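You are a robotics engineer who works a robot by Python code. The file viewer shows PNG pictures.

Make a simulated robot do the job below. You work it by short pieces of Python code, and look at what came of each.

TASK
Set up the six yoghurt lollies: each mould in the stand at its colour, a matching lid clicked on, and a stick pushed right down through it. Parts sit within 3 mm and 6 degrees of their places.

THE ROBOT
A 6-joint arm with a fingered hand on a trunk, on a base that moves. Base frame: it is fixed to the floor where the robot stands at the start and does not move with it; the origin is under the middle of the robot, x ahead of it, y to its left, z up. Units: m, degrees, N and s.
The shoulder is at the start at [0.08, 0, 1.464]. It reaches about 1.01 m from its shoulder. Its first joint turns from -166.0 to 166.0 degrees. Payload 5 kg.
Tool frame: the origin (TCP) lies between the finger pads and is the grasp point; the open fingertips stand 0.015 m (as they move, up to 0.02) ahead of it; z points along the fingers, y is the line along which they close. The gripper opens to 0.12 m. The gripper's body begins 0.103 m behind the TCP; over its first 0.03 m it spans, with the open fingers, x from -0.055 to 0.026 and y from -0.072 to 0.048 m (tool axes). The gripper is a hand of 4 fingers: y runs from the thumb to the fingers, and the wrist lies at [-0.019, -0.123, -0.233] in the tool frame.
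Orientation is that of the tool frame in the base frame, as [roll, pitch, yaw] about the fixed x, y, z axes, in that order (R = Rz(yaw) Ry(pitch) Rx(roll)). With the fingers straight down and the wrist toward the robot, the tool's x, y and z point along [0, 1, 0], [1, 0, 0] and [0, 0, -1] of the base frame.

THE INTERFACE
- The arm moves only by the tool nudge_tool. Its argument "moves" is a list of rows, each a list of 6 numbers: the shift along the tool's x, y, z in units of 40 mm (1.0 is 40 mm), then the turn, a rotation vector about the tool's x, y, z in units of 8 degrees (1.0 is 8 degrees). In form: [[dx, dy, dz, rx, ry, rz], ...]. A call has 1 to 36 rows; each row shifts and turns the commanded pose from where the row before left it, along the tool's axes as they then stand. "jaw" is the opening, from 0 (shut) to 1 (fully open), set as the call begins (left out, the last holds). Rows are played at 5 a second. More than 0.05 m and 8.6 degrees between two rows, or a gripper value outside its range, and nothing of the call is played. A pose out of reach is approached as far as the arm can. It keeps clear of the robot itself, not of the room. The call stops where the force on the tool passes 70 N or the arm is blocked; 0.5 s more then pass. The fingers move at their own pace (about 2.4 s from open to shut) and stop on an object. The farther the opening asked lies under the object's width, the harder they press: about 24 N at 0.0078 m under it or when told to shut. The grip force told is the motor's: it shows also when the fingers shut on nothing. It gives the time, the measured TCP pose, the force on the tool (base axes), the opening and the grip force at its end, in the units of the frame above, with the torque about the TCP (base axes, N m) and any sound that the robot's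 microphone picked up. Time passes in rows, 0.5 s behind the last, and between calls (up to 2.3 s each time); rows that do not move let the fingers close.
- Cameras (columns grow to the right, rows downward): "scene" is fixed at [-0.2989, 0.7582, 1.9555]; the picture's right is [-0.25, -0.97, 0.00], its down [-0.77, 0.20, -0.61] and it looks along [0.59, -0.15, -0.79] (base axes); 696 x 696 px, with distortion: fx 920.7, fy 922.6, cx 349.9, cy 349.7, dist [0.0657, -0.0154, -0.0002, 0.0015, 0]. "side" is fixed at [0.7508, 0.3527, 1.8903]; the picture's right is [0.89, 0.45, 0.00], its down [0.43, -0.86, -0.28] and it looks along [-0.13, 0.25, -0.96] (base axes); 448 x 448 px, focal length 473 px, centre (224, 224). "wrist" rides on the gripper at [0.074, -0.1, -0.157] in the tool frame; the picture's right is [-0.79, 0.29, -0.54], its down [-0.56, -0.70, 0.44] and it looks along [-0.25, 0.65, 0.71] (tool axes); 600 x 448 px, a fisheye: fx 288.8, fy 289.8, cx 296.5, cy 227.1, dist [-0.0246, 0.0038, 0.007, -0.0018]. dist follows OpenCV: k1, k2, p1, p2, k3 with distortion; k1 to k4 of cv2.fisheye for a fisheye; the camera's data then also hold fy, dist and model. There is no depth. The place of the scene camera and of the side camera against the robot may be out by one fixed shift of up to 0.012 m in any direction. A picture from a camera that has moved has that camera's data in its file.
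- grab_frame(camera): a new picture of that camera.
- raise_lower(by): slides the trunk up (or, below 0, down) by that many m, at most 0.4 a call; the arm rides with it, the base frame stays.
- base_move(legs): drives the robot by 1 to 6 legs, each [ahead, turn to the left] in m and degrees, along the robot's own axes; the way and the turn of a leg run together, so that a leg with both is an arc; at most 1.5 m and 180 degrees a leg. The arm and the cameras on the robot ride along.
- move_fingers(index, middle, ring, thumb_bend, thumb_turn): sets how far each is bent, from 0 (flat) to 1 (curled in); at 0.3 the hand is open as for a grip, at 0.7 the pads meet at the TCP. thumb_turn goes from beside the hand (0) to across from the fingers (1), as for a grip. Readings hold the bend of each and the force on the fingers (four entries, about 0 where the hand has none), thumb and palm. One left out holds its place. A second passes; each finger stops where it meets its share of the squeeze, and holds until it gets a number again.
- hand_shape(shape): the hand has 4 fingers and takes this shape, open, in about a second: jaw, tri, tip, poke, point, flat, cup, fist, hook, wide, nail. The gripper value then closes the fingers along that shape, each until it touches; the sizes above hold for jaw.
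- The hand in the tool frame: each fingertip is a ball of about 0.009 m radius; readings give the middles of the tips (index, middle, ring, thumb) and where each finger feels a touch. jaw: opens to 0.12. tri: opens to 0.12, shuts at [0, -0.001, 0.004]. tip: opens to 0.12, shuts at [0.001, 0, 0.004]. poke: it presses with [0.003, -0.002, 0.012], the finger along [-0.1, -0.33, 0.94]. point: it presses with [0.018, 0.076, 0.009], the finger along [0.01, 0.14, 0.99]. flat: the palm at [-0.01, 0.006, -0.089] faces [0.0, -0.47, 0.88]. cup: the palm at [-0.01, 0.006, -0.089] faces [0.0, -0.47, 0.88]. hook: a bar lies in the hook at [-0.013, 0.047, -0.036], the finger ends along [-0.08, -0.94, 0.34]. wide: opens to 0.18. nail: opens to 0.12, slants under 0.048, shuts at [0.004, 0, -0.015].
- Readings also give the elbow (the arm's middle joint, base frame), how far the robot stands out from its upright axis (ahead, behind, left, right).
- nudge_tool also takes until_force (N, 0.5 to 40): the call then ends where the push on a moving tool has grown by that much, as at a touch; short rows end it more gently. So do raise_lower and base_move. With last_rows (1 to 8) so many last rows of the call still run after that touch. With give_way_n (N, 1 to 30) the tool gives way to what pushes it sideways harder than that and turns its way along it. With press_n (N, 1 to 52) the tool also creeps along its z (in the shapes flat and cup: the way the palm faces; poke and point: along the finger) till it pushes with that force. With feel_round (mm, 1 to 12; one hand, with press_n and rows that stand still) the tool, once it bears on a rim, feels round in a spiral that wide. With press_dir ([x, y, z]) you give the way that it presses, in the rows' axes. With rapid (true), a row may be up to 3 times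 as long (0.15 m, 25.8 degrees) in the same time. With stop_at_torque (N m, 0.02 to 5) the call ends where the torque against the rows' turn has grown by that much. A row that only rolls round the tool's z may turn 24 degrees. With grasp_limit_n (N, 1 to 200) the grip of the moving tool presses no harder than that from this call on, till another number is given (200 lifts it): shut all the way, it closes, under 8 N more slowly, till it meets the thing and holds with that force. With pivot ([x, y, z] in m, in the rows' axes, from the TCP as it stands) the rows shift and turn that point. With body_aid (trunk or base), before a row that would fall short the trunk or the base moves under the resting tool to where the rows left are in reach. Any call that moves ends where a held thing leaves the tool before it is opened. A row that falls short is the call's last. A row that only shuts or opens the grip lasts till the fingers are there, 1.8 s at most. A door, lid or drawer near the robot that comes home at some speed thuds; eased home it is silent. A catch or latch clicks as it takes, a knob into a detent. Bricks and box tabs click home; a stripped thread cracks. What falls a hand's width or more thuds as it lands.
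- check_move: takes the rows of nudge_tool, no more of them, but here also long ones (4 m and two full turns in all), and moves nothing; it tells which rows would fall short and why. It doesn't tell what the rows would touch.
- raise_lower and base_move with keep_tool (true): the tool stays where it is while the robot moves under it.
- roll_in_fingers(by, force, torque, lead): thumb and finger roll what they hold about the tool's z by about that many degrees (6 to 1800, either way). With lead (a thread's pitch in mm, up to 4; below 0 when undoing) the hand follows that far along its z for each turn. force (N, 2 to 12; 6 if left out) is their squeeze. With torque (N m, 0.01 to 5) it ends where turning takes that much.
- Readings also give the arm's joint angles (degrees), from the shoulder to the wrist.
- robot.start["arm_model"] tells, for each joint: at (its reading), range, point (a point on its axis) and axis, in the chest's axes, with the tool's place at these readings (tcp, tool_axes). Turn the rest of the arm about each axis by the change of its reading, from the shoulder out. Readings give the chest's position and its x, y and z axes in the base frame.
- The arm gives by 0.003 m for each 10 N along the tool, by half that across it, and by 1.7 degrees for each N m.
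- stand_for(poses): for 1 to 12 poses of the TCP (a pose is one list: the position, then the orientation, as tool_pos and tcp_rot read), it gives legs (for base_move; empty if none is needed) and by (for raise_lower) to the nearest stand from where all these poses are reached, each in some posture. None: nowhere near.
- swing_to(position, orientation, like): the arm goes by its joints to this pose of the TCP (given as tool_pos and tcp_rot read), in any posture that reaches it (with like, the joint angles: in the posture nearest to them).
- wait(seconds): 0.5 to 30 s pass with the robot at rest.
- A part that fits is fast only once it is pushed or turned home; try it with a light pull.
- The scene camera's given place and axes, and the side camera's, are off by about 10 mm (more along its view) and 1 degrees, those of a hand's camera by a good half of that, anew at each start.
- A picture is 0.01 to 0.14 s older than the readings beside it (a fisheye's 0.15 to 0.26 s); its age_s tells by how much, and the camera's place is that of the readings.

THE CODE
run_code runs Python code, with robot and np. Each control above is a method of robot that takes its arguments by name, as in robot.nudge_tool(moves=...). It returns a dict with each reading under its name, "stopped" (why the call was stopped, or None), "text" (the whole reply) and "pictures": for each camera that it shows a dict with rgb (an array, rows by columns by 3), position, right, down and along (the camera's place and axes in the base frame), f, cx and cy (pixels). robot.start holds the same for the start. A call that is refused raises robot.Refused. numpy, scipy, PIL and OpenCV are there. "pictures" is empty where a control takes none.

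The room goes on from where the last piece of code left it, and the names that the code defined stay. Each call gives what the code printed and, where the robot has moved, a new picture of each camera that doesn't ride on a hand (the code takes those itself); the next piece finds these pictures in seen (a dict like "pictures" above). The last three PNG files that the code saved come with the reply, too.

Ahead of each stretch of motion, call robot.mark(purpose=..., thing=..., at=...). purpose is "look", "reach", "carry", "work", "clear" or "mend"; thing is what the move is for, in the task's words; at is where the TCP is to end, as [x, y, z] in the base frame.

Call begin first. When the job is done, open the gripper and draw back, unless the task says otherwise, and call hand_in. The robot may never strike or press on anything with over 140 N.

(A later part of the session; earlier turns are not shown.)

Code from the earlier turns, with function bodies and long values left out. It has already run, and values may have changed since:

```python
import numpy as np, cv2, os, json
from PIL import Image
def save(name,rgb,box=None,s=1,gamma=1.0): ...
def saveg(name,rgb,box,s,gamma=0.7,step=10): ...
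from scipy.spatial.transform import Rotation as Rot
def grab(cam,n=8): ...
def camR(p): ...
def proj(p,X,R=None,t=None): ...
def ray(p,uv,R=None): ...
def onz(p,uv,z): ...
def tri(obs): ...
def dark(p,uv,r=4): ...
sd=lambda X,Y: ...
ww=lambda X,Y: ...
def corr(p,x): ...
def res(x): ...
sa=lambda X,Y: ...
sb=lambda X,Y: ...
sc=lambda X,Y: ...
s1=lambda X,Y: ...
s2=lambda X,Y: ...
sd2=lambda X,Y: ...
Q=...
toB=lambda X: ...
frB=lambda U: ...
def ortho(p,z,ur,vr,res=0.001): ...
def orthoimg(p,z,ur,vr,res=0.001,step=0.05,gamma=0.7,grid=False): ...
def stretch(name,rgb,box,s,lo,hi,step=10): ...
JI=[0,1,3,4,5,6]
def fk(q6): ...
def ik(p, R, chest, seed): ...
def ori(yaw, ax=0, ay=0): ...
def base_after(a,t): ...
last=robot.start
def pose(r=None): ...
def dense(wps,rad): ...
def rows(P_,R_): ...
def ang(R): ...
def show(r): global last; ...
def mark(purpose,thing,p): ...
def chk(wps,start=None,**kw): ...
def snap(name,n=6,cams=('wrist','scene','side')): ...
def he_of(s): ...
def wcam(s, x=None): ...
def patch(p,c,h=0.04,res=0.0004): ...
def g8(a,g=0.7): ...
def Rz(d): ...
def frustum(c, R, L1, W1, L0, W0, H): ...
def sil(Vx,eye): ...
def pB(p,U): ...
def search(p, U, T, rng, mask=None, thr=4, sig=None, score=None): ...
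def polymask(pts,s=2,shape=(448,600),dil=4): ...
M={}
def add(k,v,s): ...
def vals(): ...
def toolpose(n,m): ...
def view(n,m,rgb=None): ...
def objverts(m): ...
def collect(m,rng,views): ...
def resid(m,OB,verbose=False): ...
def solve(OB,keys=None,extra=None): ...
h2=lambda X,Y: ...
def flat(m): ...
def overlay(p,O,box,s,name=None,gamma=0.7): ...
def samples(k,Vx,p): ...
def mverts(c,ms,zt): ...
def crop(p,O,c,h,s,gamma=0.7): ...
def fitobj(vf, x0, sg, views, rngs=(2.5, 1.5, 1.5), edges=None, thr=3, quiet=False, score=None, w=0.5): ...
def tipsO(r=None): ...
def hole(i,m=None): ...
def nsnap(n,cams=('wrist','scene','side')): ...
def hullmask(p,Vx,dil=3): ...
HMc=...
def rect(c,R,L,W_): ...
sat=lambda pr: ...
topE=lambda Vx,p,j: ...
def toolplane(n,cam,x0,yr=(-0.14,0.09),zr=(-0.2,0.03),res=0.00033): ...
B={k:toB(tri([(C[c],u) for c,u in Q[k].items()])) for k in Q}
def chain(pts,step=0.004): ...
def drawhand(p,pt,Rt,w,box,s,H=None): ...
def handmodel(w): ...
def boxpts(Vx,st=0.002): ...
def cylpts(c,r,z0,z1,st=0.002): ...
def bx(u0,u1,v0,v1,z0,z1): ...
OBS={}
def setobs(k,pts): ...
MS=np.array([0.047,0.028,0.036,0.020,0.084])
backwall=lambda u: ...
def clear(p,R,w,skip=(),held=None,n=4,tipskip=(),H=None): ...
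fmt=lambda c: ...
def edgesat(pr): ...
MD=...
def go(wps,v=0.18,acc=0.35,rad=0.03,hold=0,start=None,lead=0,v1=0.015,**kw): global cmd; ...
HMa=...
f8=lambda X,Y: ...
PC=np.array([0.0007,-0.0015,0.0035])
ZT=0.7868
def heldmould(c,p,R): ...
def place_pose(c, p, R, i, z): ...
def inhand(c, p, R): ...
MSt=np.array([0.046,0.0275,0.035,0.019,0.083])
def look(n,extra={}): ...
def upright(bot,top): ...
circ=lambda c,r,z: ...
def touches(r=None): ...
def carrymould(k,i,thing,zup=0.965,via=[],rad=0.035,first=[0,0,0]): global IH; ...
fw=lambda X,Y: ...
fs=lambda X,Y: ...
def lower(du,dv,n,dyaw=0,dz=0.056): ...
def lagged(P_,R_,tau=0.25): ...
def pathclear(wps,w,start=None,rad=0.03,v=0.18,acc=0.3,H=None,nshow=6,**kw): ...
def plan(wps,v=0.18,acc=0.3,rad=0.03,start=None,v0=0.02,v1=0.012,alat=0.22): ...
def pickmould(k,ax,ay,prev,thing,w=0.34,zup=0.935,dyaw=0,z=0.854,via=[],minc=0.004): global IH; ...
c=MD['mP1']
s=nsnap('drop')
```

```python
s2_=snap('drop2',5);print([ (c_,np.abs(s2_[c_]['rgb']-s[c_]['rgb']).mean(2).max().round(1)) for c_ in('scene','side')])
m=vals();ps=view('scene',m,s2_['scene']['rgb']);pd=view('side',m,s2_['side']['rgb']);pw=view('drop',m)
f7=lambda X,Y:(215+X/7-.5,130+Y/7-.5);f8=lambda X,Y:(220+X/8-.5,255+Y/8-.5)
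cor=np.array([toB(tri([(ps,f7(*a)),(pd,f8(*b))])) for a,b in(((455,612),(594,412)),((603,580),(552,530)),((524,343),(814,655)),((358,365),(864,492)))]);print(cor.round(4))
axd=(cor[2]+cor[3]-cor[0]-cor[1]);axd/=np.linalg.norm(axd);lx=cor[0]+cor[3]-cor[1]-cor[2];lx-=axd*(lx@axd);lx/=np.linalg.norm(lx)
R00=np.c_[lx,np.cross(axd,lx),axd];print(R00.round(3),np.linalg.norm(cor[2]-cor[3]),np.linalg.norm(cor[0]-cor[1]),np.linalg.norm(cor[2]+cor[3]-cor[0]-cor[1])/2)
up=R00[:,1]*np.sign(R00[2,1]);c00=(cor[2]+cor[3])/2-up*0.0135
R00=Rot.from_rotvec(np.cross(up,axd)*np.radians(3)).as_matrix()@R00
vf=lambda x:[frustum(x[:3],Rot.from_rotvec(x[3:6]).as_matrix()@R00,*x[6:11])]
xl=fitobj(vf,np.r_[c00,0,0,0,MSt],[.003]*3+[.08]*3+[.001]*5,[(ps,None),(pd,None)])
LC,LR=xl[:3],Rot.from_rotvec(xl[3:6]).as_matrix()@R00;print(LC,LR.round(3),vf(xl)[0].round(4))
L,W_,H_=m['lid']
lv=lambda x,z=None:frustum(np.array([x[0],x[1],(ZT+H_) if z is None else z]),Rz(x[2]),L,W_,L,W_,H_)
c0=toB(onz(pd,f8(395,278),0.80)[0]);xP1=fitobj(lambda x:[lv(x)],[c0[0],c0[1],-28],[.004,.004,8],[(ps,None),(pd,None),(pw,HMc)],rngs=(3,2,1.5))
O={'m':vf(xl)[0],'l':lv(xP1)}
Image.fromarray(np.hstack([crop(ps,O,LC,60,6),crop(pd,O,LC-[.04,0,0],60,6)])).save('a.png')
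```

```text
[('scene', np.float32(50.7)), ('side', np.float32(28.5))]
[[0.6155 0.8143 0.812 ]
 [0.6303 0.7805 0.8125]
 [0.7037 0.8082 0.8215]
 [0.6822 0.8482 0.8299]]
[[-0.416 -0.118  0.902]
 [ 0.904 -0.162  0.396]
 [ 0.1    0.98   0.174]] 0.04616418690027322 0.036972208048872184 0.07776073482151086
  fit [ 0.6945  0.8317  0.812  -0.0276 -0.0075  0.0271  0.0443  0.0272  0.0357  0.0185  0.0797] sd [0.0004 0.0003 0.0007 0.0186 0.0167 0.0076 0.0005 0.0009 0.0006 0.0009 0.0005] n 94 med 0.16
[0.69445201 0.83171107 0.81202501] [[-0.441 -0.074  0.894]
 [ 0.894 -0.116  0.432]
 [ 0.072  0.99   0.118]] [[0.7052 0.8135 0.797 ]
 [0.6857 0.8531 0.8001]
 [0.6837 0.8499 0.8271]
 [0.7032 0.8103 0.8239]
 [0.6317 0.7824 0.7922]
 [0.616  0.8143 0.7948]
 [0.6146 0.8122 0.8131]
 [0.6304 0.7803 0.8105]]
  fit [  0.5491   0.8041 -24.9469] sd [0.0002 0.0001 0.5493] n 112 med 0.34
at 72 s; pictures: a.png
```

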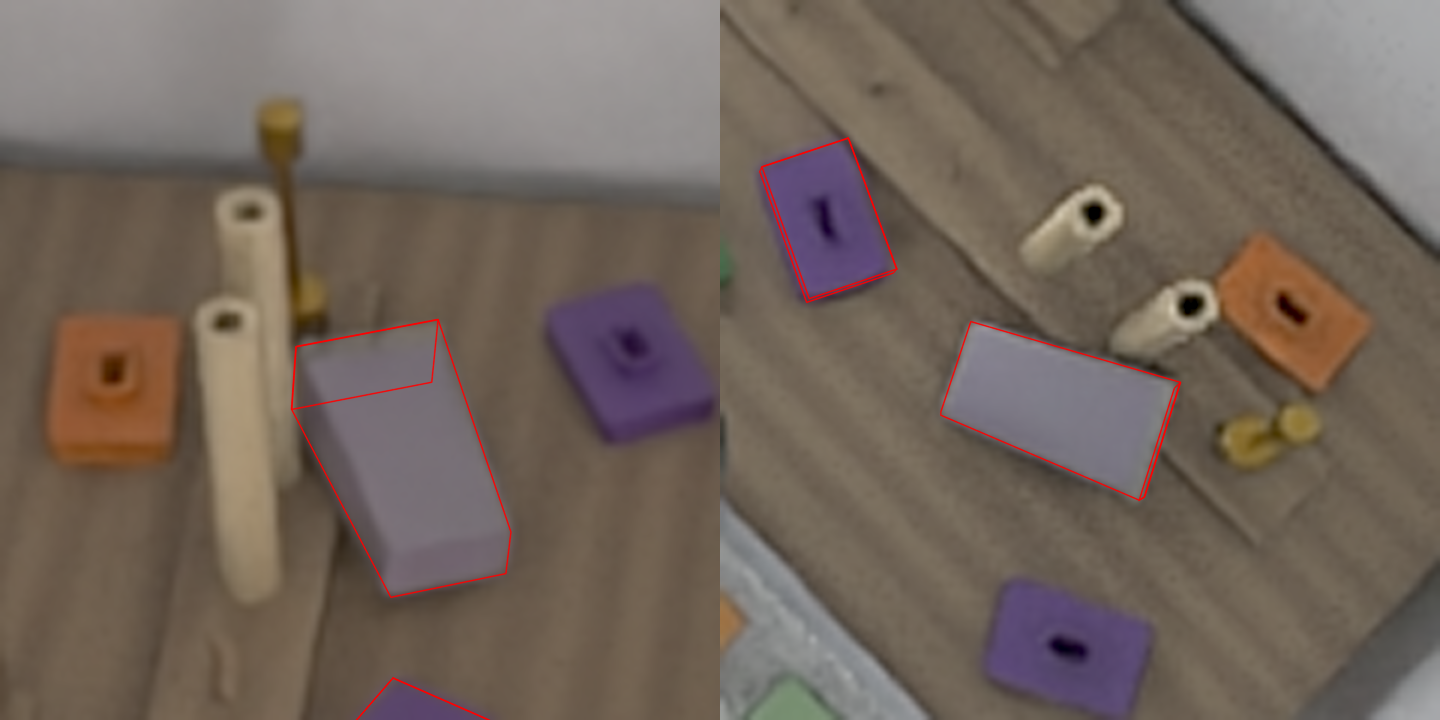

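```python
m=vals()
MSt=np.array([0.045,0.0275,0.0357,0.020,0.080]);MS=np.array([0.046,0.028,0.037,0.022,0.082])
M['lP1'][0]=M['lP1'][0]  # calibration keeps the old place for the old pictures
LD={k:m[k].copy() for k in('lG1','lO1','lG2','lP2','lO2')};LD['lP1']=xP1
def setlid(k,c,z=None):
    z=ZT+H_ if z is None else z
    setobs(k,np.vstack([boxpts(lv(c,z)),boxpts(frustum(np.array([c[0],c[1],z+0.007]),Rz(c[2]),.02,.011,.02,.011,.008))]))
for k in LD: setlid(k,LD[k])
setobs('mP2',boxpts(frustum(LC-[0,0,.001],LR,.045,.028,.036,.021,.08)))
# tubes from the newest calibration
for k in('tube1','tube2'): B[k]=m['p_'+k];setobs(k,cylpts(B[k],0.009,ZT,B[k][2]))
B['gold']=toB(tri([(view('scene',m),Q['gold']['scene']),(view('side',m),Q['gold']['side']),(view('a2',m),h2(729,723))]));print(B['gold'],B['tube1'],B['tube2'])
setobs('gold',np.vstack([cylpts(B['gold'],0.0065,0.871,0.884),cylpts(B['gold'],0.002,0.8,0.871),cylpts(B['gold'],0.009,ZT,0.815)]))
setobs('board',np.vstack([bx(.408,.755,.834,.877,ZT,.796)]+[cylpts((0.6178-0.0455*i,0.8555),0.003,0.796,0.815) for i in range(1,5)]))
out=[]
for s_ in(0.02,0.03,0.036,0.042,0.048,0.054):
    wd=0.0357+s_/0.08*0.009;ctr=LC-[0,0,.001]-LR[:,2]*(0.08-s_);H=handmodel(wd+0.009)
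    for dy in(-10,0,10):
        for ax in(0,10,20,30):
            for ay in(-15,0,15,30,45):
                Rg=ori(116+dy,ax,ay);g=ctr-Rg@PC
                cl=clear(g,Rg,0,tipskip=['mP2'],H=H,n=5);tb=min(((H[t][:,:3]@Rg.T+g)[:,2]-H[t][:,3]-ZT).min() for t in('itip','ttip'))
                out.append((min(cl[0][0],tb+0.003),s_,dy,ax,ay,round(tb*1000),fmt(cl[:4])))
for s_ in(0.02,0.03,0.036,0.042,0.048,0.054):
    for o in sorted([o for o in out if o[1]==s_],reverse=True)[:4]: print(o[1:])
```

```text
[0.7181739  0.85596239 0.88384137] [0.61742022 0.85592578 0.89641697] [0.6630448  0.85612319 0.89500045]
(0.02, 10, 10, 15, 2, 'itip/board 3 ring/tube2 6 itip/tube1 6 index/tube1 7')
(0.02, 10, 10, 30, 3, 'itip/board 3 itip/tube1 7 index/mP2 10 ring/tube1 11')
(0.02, 0, 10, 30, 3, 'itip/board 3 itip/tube1 3 index/tube1 4 ring/tube1 11')
(0.02, 10, 10, 45, 4, 'palm/mO2 3 itip/board 3 itip/tube1 7 index/mP2 8')
(0.03, 10, 10, 45, 5, 'itip/board 4 itip/tube1 4 palm/mO2 7 index/tube1 7')
(0.03, 10, 10, 30, 4, 'itip/tube1 3 index/tube1 4 itip/board 4 index/mP2 10')
(0.03, 10, 20, 30, -1, 'itip/tube1 6 index/mP2 9 itip/board 9 index/tube1 10')
(0.03, 0, 20, 30, -1, 'itip/tube1 4 index/tube1 4 itip/board 9 index/mP2 11')
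(0.036, 10, 10, 45, 6, 'itip/tube1 3 index/tube1 4 itip/board 4 cam/mO2 7')
(0.036, 10, 20, 30, 0, 'itip/tube1 6 index/tube1 7 index/mP2 9 itip/board 10')
(0.036, 0, 20, 30, 0, 'index/tube1 2 itip/tube1 2 itip/board 10 index/mP2 11')
(0.036, 10, 10, 30, 5, 'index/tube1 2 itip/tube1 2 itip/board 5 ring/tube2 7')
(0.042, 10, 20, 30, 0, 'index/tube1 6 itip/tube1 6 ring/tube2 8 index/mP2 9')
(0.042, 0, 20, 30, 0, 'index/tube1 2 itip/tube1 2 ring/tube2 7 itip/tube2 7')
(0.042, 10, 10, 45, 6, 'index/tube1 2 itip/tube1 2 itip/board 5 cam/mO2 5')
(0.042, 0, 20, 15, -1, 'ring/tube2 1 index/tube1 4 itip/tube1 4 itip/tube2 5')
(0.048, 10, 20, 30, 1, 'ring/tube2 5 index/tube1 5 itip/tube1 5 itip/tube2 7')
(0.048, 0, 20, 30, 1, 'itip/tube2 2 index/tube1 3 ring/tube2 4 itip/tube1 4')
(0.048, 10, 10, 45, 7, 'index/tube1 1 itip/tube1 1 cam/mO2 3 cam/stand 5')
(0.048, 10, 30, 30, -4, 'wrist/mG2 3 cam/mG2 3 palm/mG2 4 thumb/lP2 6')
(0.054, 10, 20, 30, 1, 'itip/tube2 2 ring/tube2 2 index/tube1 7 itip/tube1 7')
(0.054, 10, 20, 45, 3, 'palm/mG2 1 wrist/mG2 2 cam/mG2 2 cam/stand 2')
(0.054, 10, 30, 30, -3, 'wrist/endwall 1 cam/mG2 1 cam/stand 4 itip/tube2 5')
(0.054, 10, 10, 45, 8, 'itip/tube2 -0 index/tube1 1 cam/mO2 1 itip/tube1 2')
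at 72 s; pictures: none, as the robot has not moved
```

```python
def lying(cu,cv,yaw):
    a=Rz(yaw)@[np.cos(.047),0,np.sin(.047)];lx=Rz(yaw)@[0,1.,0];R=np.c_[lx,np.cross(a,lx),a]
    return np.array([cu,cv,ZT+0.012])+a*0.039,R
keep=OBS['mP2']
for cu,cv,yaw in((0.635,0.768,0),(0.63,0.768,5),(0.63,0.765,12),(0.625,0.76,26)):
    C_,R_=lying(cu,cv,yaw);setobs('mP2',boxpts(frustum(C_,R_,*MSt)))
    for ay in(0,-10,-20):
        Rg=ori(90+yaw,0,ay);g=C_-R_[:,2]*0.02-Rg@PC
        print(cu,cv,yaw,ay,fmt([x_ for x_ in clear(g,Rg,0.054,tipskip=['mP2'],n=9) if x_[2]!='mP2'][:4]))
OBS['mP2']=keep
ch=np.array([*toB(last['chest position']),40.0]);qn=np.array(last['joint angles'])[JI]
for yaw,ay in((90,-15),(120,20),(150,50),(180,70),(180,75),(180,45),(180,20),(180,0)):
    for z in(0.865,0.93):
        Rg=ori(yaw,0,ay);g=np.array([0.475,0.657,z]);q,e,pts=ik(g,Rg,ch,qn);qn=q
        print(yaw,ay,z,q.round(0),round(e,4),'elbow',pts[2].round(2),fmt(clear(g,Rg,0.054,n=3)))
for ay in(-10,-20):
    Rg=ori(26,9,ay);top=LC-LR[:,2]*0.039+LR[:,1]*0.0115-LR[:,0]*0.002;g=top+[0,0,0.0095]-Rg@PC
    print(top,g,fmt([x_ for x_ in clear(g,Rg,0.024,tipskip=['mP2'],n=9)][:5]))
```

```text
0.635 0.768 0 0 itip/board 18 index/table 19 index/board 19 ttip/stand 21
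0.635 0.768 0 -10 itip/board 18 index/table 19 index/board 19 ttip/stand 21
0.635 0.768 0 -20 wrist/endwall 6 itip/board 18 index/table 19 index/board 19
0.63 0.768 5 0 itip/board 17 index/board 18 index/table 19 ttip/stand 22
0.63 0.768 5 -10 itip/board 17 index/board 18 index/table 19 ttip/stand 22
0.63 0.768 5 -20 wrist/endwall 0 itip/board 17 index/board 18 index/table 19
0.63 0.765 12 0 itip/board 18 index/table 19 index/board 20 ttip/stand 22
0.63 0.765 12 -10 itip/board 18 index/table 19 index/board 19 ttip/stand 23
0.63 0.765 12 -20 wrist/endwall -12 itip/board 18 index/table 19 index/board 19
0.625 0.76 26 0 index/table 19 palm/tube2 20 ring/tube2 22 itip/board 22
0.625 0.76 26 -10 wrist/endwall 9 palm/tube2 15 ring/tube2 16 index/table 19
0.625 0.76 26 -20 wrist/endwall -26 palm/tube2 11 palm/gold 14 mid/tube2 15
90 -15 0.865 [-22.  -4. 122.  28. -89. -16.] 0.0 elbow [0.4  0.25 0.96] itip/stand 14 ttip/stand 16 index/stand 32
90 -15 0.93 [-22.   1. 129.  28. -99. -11.] 0.0 elbow [0.42 0.28 0.96] index/table 146 thumb/table 149 ring/table 166
120 20 0.865 [-33.  -9. 128.  15. -80. -51.] 0.0 elbow [0.39 0.22 0.96] itip/stand 13 ttip/stand 15 index/stand 27
120 20 0.93 [-33.  -4. 136.  15. -92. -48.] 0.0 elbow [0.4  0.25 0.96] index/table 143 thumb/table 148 mid/table 173
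150 50 0.865 [ -24.  -21.  126.   40.  -61. -109.] 0.0 elbow [0.35 0.15 0.97] itip/stand 14 ttip/stand 15 index/stand 22
150 50 0.93 [ -24.  -18.  136.   36.  -70. -101.] 0.0 elbow [0.36 0.17 0.97] index/table 138 thumb/table 143 mid/table 165
180 70 0.865 [  -5.  -14.  110.   73.  -86. -160.] 0.0 elbow [0.36 0.2  0.96] ttip/stand 16 itip/stand 16 index/stand 18
180 70 0.93 [  -5.  -13.  120.   73.  -89. -149.] 0.0 elbow [0.36 0.21 0.96] cam/table 104 index/table 134 thumb/table 137
180 75 0.865 [  -4.  -14.  107.   78.  -85. -167.] 0.0 elbow [0.35 0.2  0.96] ttip/stand 16 itip/stand 16 index/stand 16
180 75 0.93 [  -4.  -14.  118.   77.  -87. -156.] 0.0 elbow [0.35 0.2  0.96] cam/table 88 index/table 133 thumb/table 135
180 45 0.865 [ -13.   -6.  116.   56.  -97. -129.] 0.0 elbow [0.4  0.24 0.96] itip/stand 14 ttip/stand 15 index/stand 23
180 45 0.93 [ -13.   -2.  125.   58. -103. -119.] 0.0 elbow [0.41 0.26 0.96] index/table 139 thumb/table 144 wrist/endwall 161
180 20 0.865 [ -20.    7.  111.   46. -113. -106.] 0.0 elbow [0.44 0.32 0.97] itip/stand 13 ttip/stand 14 index/stand 27
180 20 0.93 [ -20.    7.  119.   49. -115.  -98.] 0.0202 elbow [0.44 0.32 0.97] index/table 143 thumb/table 148 wrist/endwall 161
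180 0 0.865 [ -25.   11.  103.   41. -115.  -94.] 0.0389 elbow [0.45 0.35 0.98] itip/stand 13 ttip/stand 14 index/stand 29
180 0 0.93 [ -23.   11.  113.   46. -115.  -87.] 0.0672 elbow [0.45 0.35 0.98] index/table 145 thumb/table 150 wrist/endwall 161
[0.65960558 0.81174661 0.81868811] [0.66102828 0.8109603  0.83170204] index/mP2 15 index/tube2 19 thumb/mP2 20 itip/tube2 20 index/gold 23
[0.65960558 0.81174661 0.81868811] [0.6612869  0.81043004 0.83141763] index/mP2 15 thumb/mP2 19 itip/tube2 21 index/tube2 24 index/gold 27
at 72 s; pictures: none, as the robot has not moved
```

```python
Rg=ori(26,9,-12);g=top+[0,0,0.0095]-Rg@PC;p,R=pose()
wps=[([p[0]+0.005,p[1]+0.02,0.915],R),([g[0]-0.005,g[1]-0.012,0.905],Rg),(g+[0,0,0.012],Rg)]
pathclear(wps,0.024)
mark('mend','fallen purple mould',g)
r=go(wps,jaw=0.2,grasp_limit_n=5)
p,R=pose();r=go([([g[0],g[1],g[2]-0.008],Rg)],v=0.012,until_force=1.5)
IH=None;s=look('t1',{'m':frustum(LC,LR,*MSt)})
```

```text
rows 18 path clearance: itip/mP2 11 itip/tube2 21 index/gold 24 ttip/mO2 27 ttip/stand 38 itip/tube1 54
t 76.3 p [0.6606 0.8116 0.8445] yaw,zu,zv [24.1  2.8 14.6] F [ 0.1 -0.5 -1. ] w 0.0228 gf 0.1 ff [0.0, 0.0, 0.1, 0.0, 0.0, 0.0] stop None
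   | joints allow a turn about the tool's z of: [130.0, -210.0]
   rows 18 err mm [-0.4  0.7  0.8] deg [0.1 0.  0. ] q [-31.5, 13.1, 0.0, 94.4, -26.3, -68.1, 51.6]
t 77.9 p [0.6609 0.8107 0.8366] yaw,zu,zv [23.9  3.  14.7] F [-0.5  0.4  0.5] w 0.0228 gf 0.0 ff [0.6, 0.1, 0.0, 0.0, 0.0, 0.1] stop stopped in row 5: the force on the tool changed by as much as was asked; the commanded pose now lies on the row's line, as far along as the tool got
   | touch: [[0.0053, 0.0232, 0.0164], -, -, -]
   | joints allow a turn about the tool's z of: [130.0, -210.0]
   | stopped in row 5: the force on the tool changed by as much as was asked; the commanded pose now lies on the row's line, as far along as the tool got
   rows 9 err mm [-0.2 -0.2 12.9] deg [-0.04 -0.03  0.19] q [-31.5, 12.9, 0.0, 93.4, -26.6, -66.9, 52.3]
at 78 s; pictures: scene, side, a.png
```

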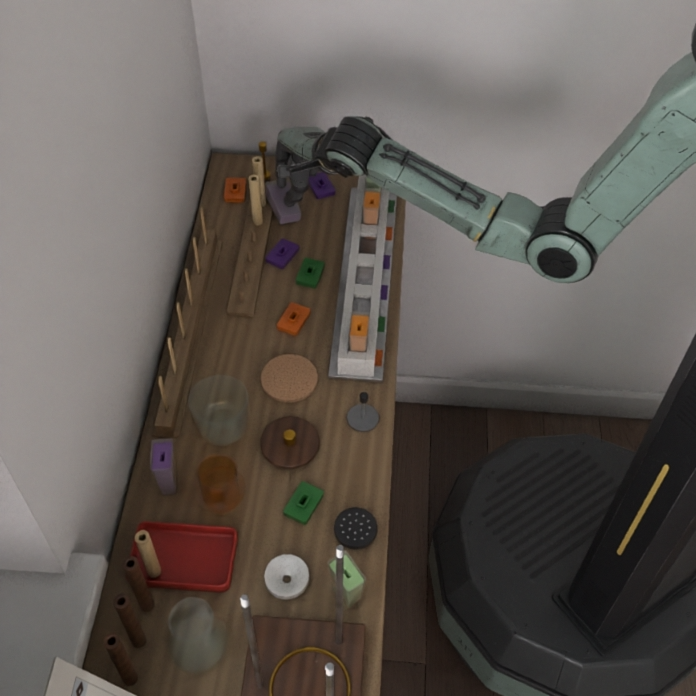

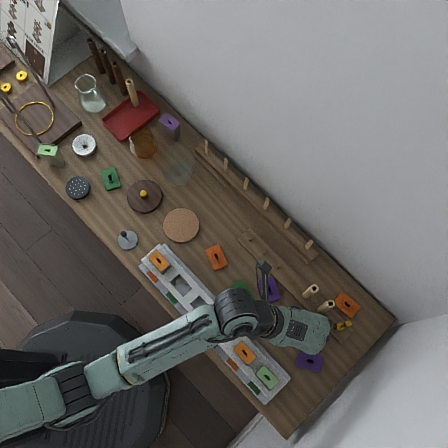

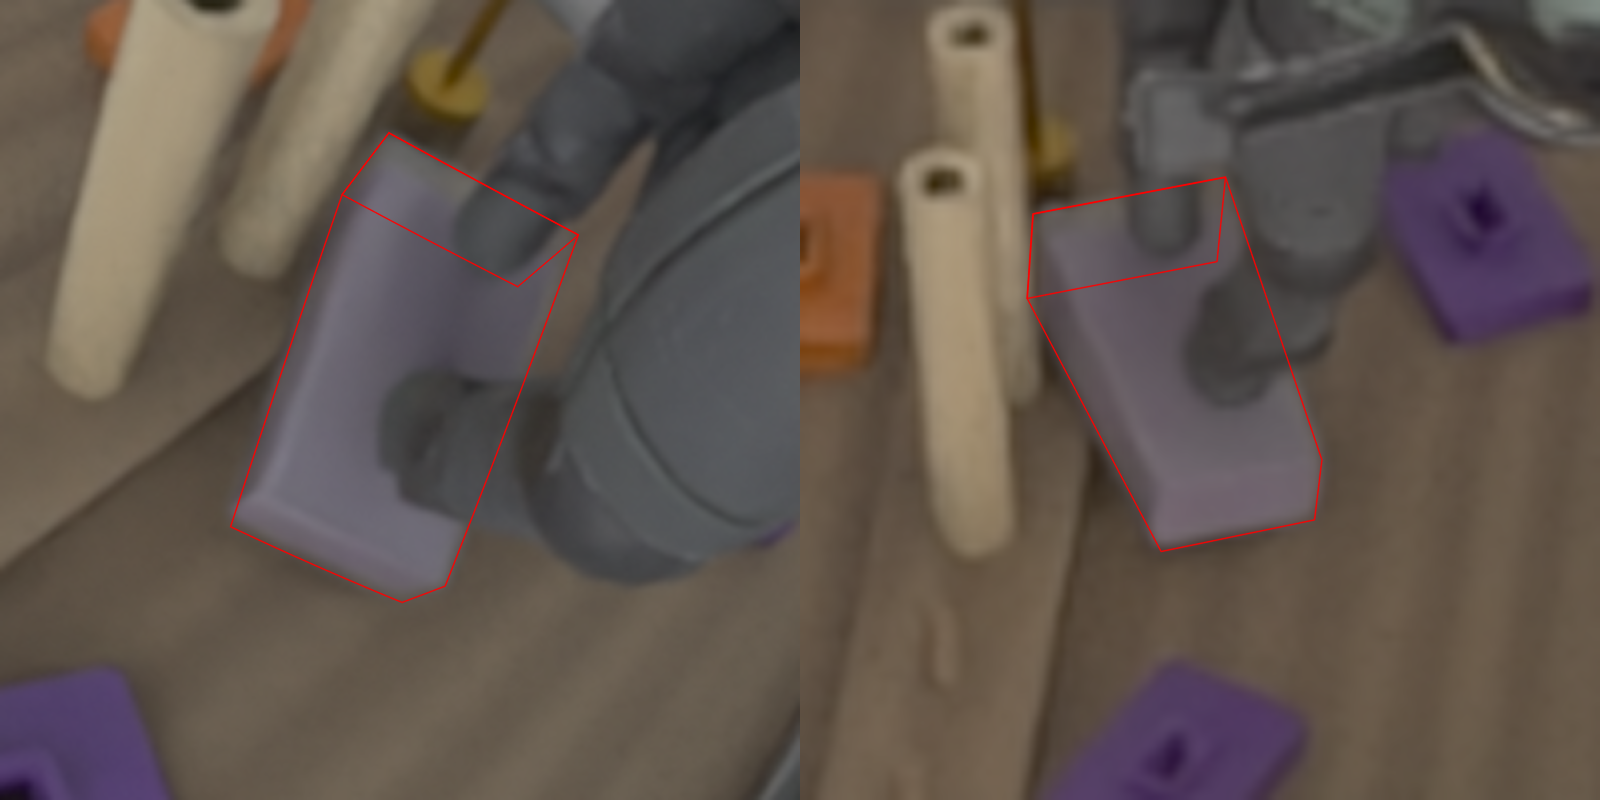

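```python
p,R=pose();d=np.array([0.63-0.660,0.768-0.8125,0])
mark('mend','fallen purple mould',p+d-[0,0,.008])
R2=Rz(-22)@R@Rot.from_euler('x',2,degrees=True).as_matrix()
r=go([(p+d*0.4+[0,-0.002,0],Rz(-4)@R),(p+d,R2)],v=0.025,lead=3,press_n=3.5,press_dir=list(map(float,R.T@[0,0,-1])),rad=0.015)
s=look('t2')
```

```text
t 83.4 p [0.6308 0.7651 0.8148] yaw,zu,zv [ 2.4  6.2 12.4] F [-0.4  0.5 -0.1] w 0.0238 gf 0.1 ff [0.0, 0.0, 0.0, 0.1, 0.0, 0.0] stop None
   | joints allow a turn about the tool's z of: [70.0, -220.0]
   rows 25 err mm [ -0.   -1.1 -21.8] deg [ 0.02  0.01 -0.1 ] q [-39.2, 11.1, 0.0, 93.1, -39.8, -81.9, 77.8]
at 83 s; pictures: scene, side, a.png
```

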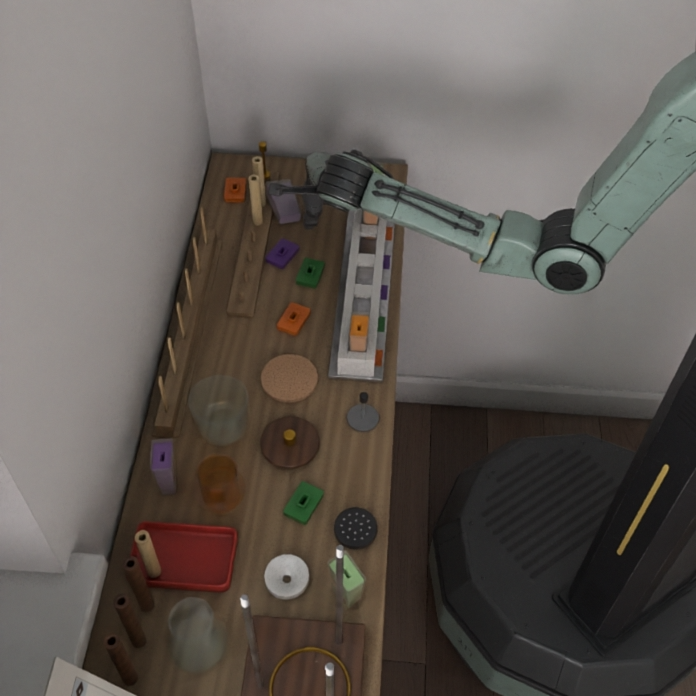

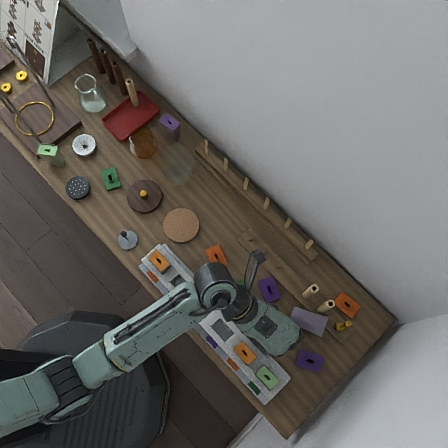

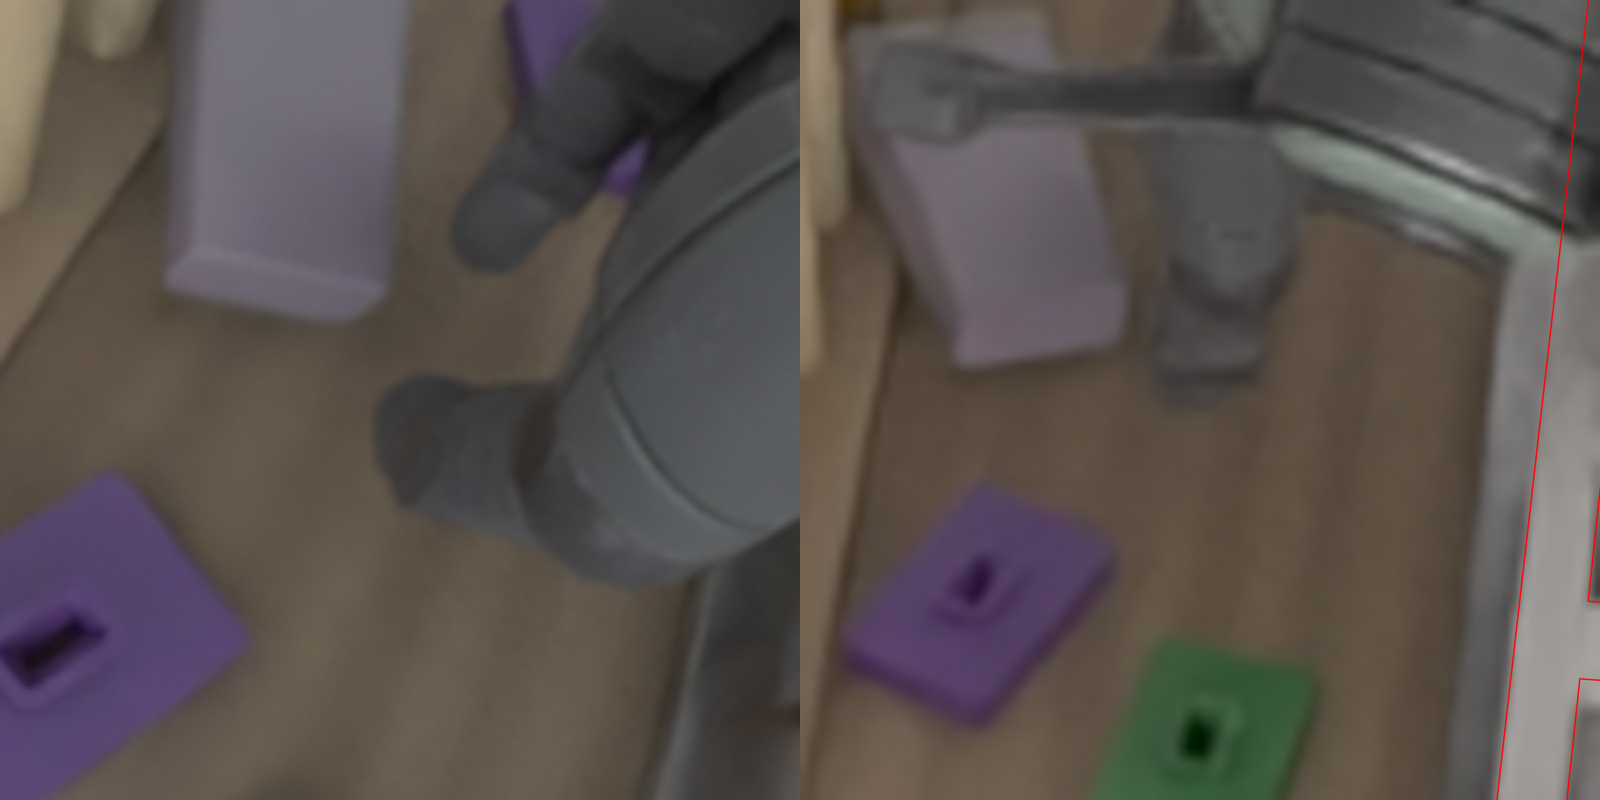

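```python
m=vals();ps=view('scene',m,s['scene']['rgb']);pd=view('side',m,s['side']['rgb']);pw=view('t2',m)
camm=polymask([(266*2,178*2),(330*2,170*2),(330*2,200*2),(266*2,197*2)],2,(696,696),1)
R00=LR.copy();vf=lambda x:[frustum(x[:3],Rot.from_rotvec(x[3:6]).as_matrix()@R00,*x[6:11])]
xl=fitobj(vf,np.r_[LC,0,0,-0.04,MSt],[.003]*3+[.08]*3+[.0007]*5,[(ps,camm),(pd,None),(pw,HMa)],rngs=(4,3,2,1.5))
LC,LR=xl[:3],Rot.from_rotvec(xl[3:6]).as_matrix()@R00;print(LC,LR.round(3),vf(xl)[0].round(4));MSt=xl[6:11].copy()
O={'m':vf(xl)[0]}
Image.fromarray(np.hstack([crop(pw,O,LC-LR[:,2]*.04,80,4),crop(pd,O,LC-[.04,0,0],40,8)])).save('a.png')
setobs('mP2',boxpts(frustum(LC,LR,*MSt)))
_hm2=handmodel
def handmodel(w):
    H=_hm2(w);yi=0.0085+w/2;yt=-(0.011+w/2)
    H['itip']=np.vstack([H['itip'],[(0.003,yi+0.002,0.013,.004),(-0.003,yi+0.002,0.013,.004)]]);H['ttip']=np.vstack([H['ttip'],[(0,yt-0.002,0.011,.004)]]);return H
ya=np.degrees(np.arctan2(LR[1,2],LR[0,2]));print('axis yaw',ya)
out=[]
def ev(ctr,wd,yaw,ax,ay,tag):
    H=handmodel(wd);Rg=ori(yaw,ax,ay);g=ctr-Rg@PC
    cl=clear(g,Rg,0,tipskip=['mP2'],H=H,n=5);tb=min(((H[t][:,:3]@Rg.T+g)[:,2]-H[t][:,3]-ZT).min() for t in('itip','ttip'))
    out.append((min(cl[0][0],tb+0.002),tag,round(yaw),ax,ay,round(tb*1000),fmt(cl[:4])))
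for s_ in(0.012,0.02,0.03):
    for dy in(0,10):
        for ax in(5,10,15):
            for ay in(15,30,40): ev(LC-LR[:,2]*(0.08-s_)+[0,0,0.003],0.036+s_/0.08*0.009+0.009,ya+90+dy,ax,ay,s_)
for off in(0,0.004,0.008):
    for ax in(0,7):
        for ay in(-10,-20,-30): ev(LC-LR[:,2]*0.04-LR[:,0]*off+[0,0,0.002],0.09,ya,ax,ay,'L%g'%off)
for t in(0.012,0.02,0.03,'L0','L0.004','L0.008'):
    for o in sorted([o for o in out if o[1]==t],reverse=True)[:3]: print(o[1:])
```

```text
fit [ 0.6953  0.8306  0.81    0.0178  0.0294 -0.0289  0.0439  0.027   0.0348  0.0184  0.0803] sd [0.0004 0.0002 0.0005 0.0128 0.0118 0.0049 0.0003 0.0006 0.0003 0.0006 0.0003] n 163 med 0.26
[0.69530729 0.83060773 0.81004786] [[-0.413 -0.049  0.91 ]
 [ 0.905 -0.132  0.404]
 [ 0.1    0.99   0.098]] [[0.705  0.8125 0.7945]
 [0.6869 0.8523 0.7989]
 [0.6856 0.8487 0.8256]
 [0.7037 0.809  0.8212]
 [0.6299 0.7837 0.7913]
 [0.6156 0.8151 0.7948]
 [0.6147 0.8127 0.813 ]
 [0.629  0.7813 0.8095]]
axis yaw 23.93971145492726
(0.012, 114, 15, 40, 4, 'itip/board 5 itip/tube1 6 palm/mO2 8 cam/stand 11')
(0.012, 124, 15, 40, 4, 'palm/mO2 5 itip/board 5 itip/tube1 8 wrist/mO2 12')
(0.012, 124, 15, 30, 2, 'itip/board 5 itip/tube1 8 index/mP2 13 thumb/mP2 15')
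(0.02, 124, 15, 40, 4, 'itip/tube1 5 itip/board 6 palm/mO2 7 index/mP2 10')
(0.02, 124, 15, 30, 3, 'itip/tube1 5 itip/board 6 index/tube1 11 index/mP2 12')
(0.02, 114, 15, 40, 4, 'itip/tube1 4 itip/board 6 index/tube1 7 cam/stand 10')
(0.03, 124, 15, 40, 5, 'itip/tube1 5 itip/board 7 index/tube1 7 index/mP2 10')
(0.03, 124, 15, 30, 3, 'itip/tube1 4 index/tube1 5 itip/board 7 index/mP2 12')
(0.03, 124, 10, 40, 7, 'itip/tube1 3 itip/board 4 index/tube1 4 index/mP2 11')
('L0', 24, 7, -20, 4, 'itip/gold 4 itip/board 5 index/mP2 11 index/gold 11')
('L0', 24, 7, -30, 5, 'itip/gold 4 itip/board 4 index/mP2 10 thumb/mP2 11')
('L0', 24, 7, -10, 3, 'itip/gold 4 itip/board 5 index/gold 8 index/mP2 11')
('L0.004', 24, 7, -10, 3, 'itip/board 5 itip/gold 6 index/mP2 11 index/gold 11')
('L0.004', 24, 7, -20, 3, 'itip/board 4 itip/gold 7 index/mP2 11 thumb/mP2 11')
('L0.004', 24, 7, -30, 4, 'itip/board 4 itip/gold 7 index/mP2 10 thumb/mP2 11')
('L0.008', 24, 7, -30, 4, 'itip/board 5 itip/gold 10 index/mP2 10 thumb/mP2 11')
('L0.008', 24, 7, -20, 3, 'itip/board 6 itip/gold 10 index/mP2 11 thumb/mP2 11')
('L0.008', 24, 7, -10, 2, 'itip/board 5 itip/gold 10 index/mP2 11 thumb/mP2 11')
at 83 s; pictures: a.png
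```

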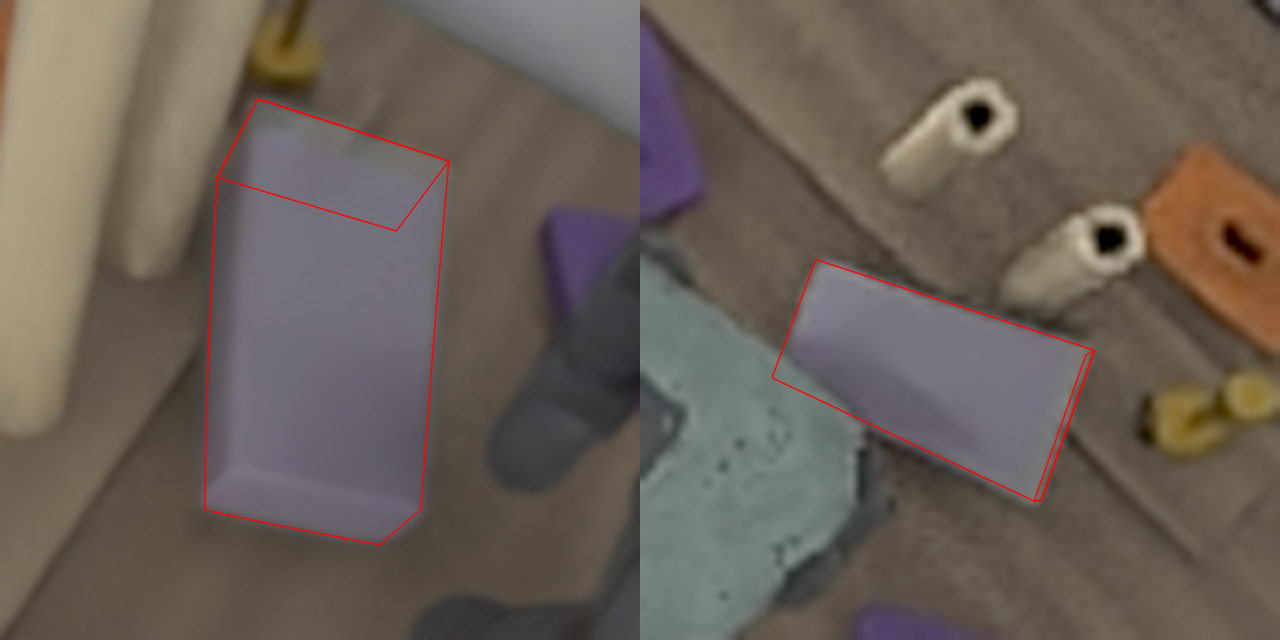

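```python
Rg=ori(ya,6,-20);ctr=LC-LR[:,2]*0.04-LR[:,0]*0.003+[0,0,0.003];g=ctr-Rg@PC;p,R=pose()
wps=[(p+[0,0.003,0.04],R),(g+[-0.001,-0.004,0.05],Rg),(g+[0,0,0.025],Rg)]
pathclear(wps,0.092,start=(p+[0,0,.01],R),rad=0.02)
mark('mend','fallen purple mould',g)
r=go(wps,jaw=0.77,rad=0.02,v=0.08,hold=1);print(r['fingertips'])
p,R=pose();t=np.array(r['fingertips']);ti=p+R@t[0];tt_=p+R@t[3];print('along axis from the mouth',(ti-LC)@LR[:,2],(tt_-LC)@LR[:,2],ti.round(4),tt_.round(4))
s=look('t3',{'m':frustum(LC,LR,*MSt),**tipsO()})
```

```text
rows 10 path clearance: index/gold 11 ttip/mP2 12 ttip/lP1 13 itip/lP2 19 itip/board 29 ttip/lG2 30
t 86.3 p [0.6621 0.8122 0.8376] yaw,zu,zv [21.9 -2.3 20.9] F [-0.4  0.1 -0.3] w 0.0897 gf 0.1 ff [0.0, 0.0, 0.1, 0.0, 0.0, 0.0] stop None
   | joints allow a turn about the tool's z of: [130.0, -200.0]
   rows 13 err mm [0.2 1.7 0.6] deg [-0.18  0.11 -0.05] q [-28.5, 11.2, 0.0, 95.3, -19.6, -63.8, 54.2]
[[-0.0012, 0.0537, 0.0055], [-0.012, -0.0036, -0.0551], [-0.0326, -0.0081, -0.0659], [0.0004, -0.0562, 0.0026]]
along axis from the mouth 0.018805244095884972 -0.09101419965485184 [0.7119 0.833  0.8375] [0.61   0.7927 0.8296]
at 86 s; pictures: scene, side, a.png
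```

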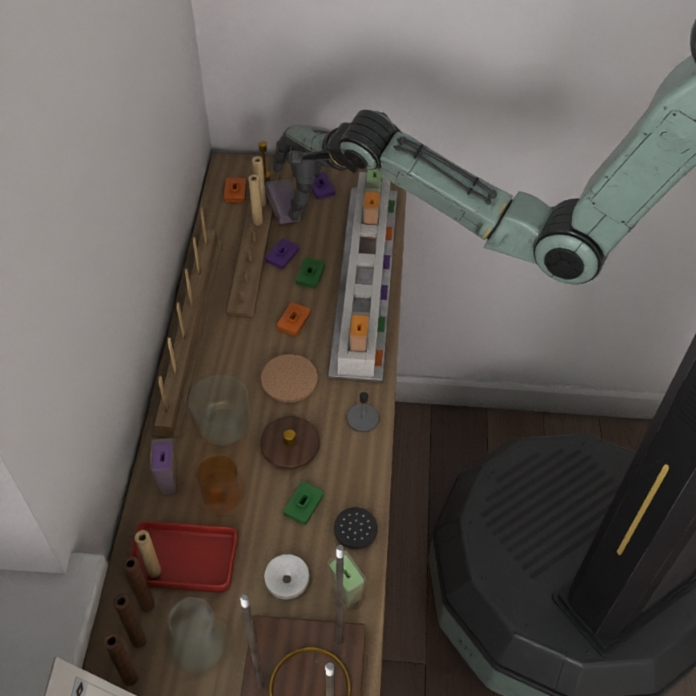

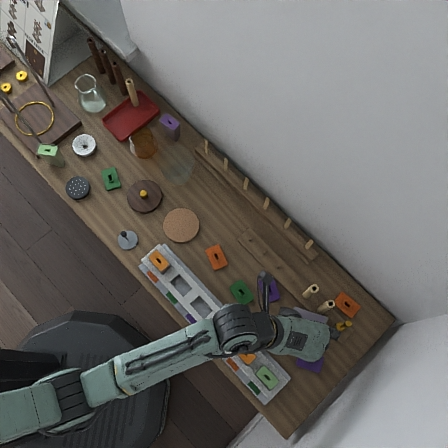

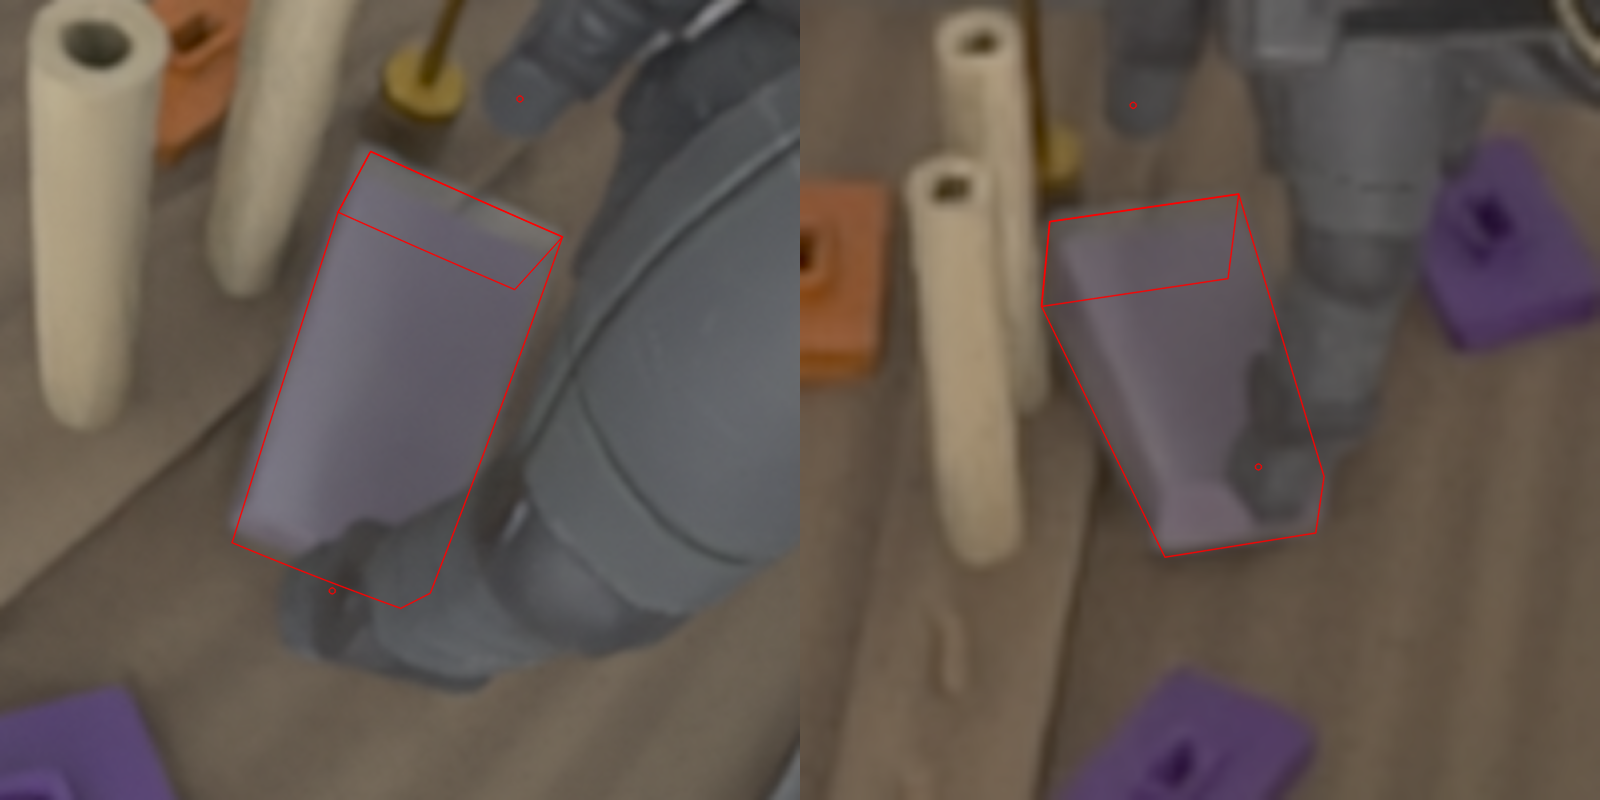

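```python
p,R=pose();g2=p+[0,0,-0.0255]-0.002*np.array([LR[0,2],LR[1,2],0])
r=go([(g2+[0,0,0.018],R),(g2,R)],v=0.025,rad=0.004,until_force=2)
if r['stopped'] is None:
    r=show(robot.nudge_tool(moves=[[0]*6]*2,jaw=0,grasp_limit_n=4));print(r['fingertips'])
s=look('t4',{'m':frustum(LC,LR,*MSt),**tipsO()})
```

```text
t 88.0 p [0.6598 0.8097 0.812 ] yaw,zu,zv [21.9 -2.3 20.8] F [-1.2 -0.2 -0.3] w 0.0897 gf 0.1 ff [0.0, 0.0, 0.0, 0.0, 0.1, 0.0] stop None
   | joints allow a turn about the tool's z of: [130.0, -200.0]
   rows 6 err mm [-0.5 -1.7 -0.1] deg [ 0.   -0.1  -0.01] q [-28.7, 10.5, 0.0, 91.9, -20.5, -60.0, 56.1]
t 89.5 p [0.6598 0.81   0.8122] yaw,zu,zv [21.9 -2.3 20.8] F [ 1.1 -0.4 -0.3] w 0.0698 gf 3.8 ff [3.8, 0.0, 0.0, 0.0, 4.2, 0.0] stop None
   | mean force: [0.0, -0.03, 0.17]
   | touch: [[0.0012, 0.0407, -0.0063], -, -, [0.0006, -0.0408, 0.0025]]
   | joints allow a turn about the tool's z of: [130.0, -200.0]
[[0.0, 0.0425, 0.0039], [-0.0125, -0.0038, -0.063], [-0.0323, -0.0084, -0.0713], [0.0001, -0.0481, 0.002]]
at 89 s; pictures: scene, side, a.png
```

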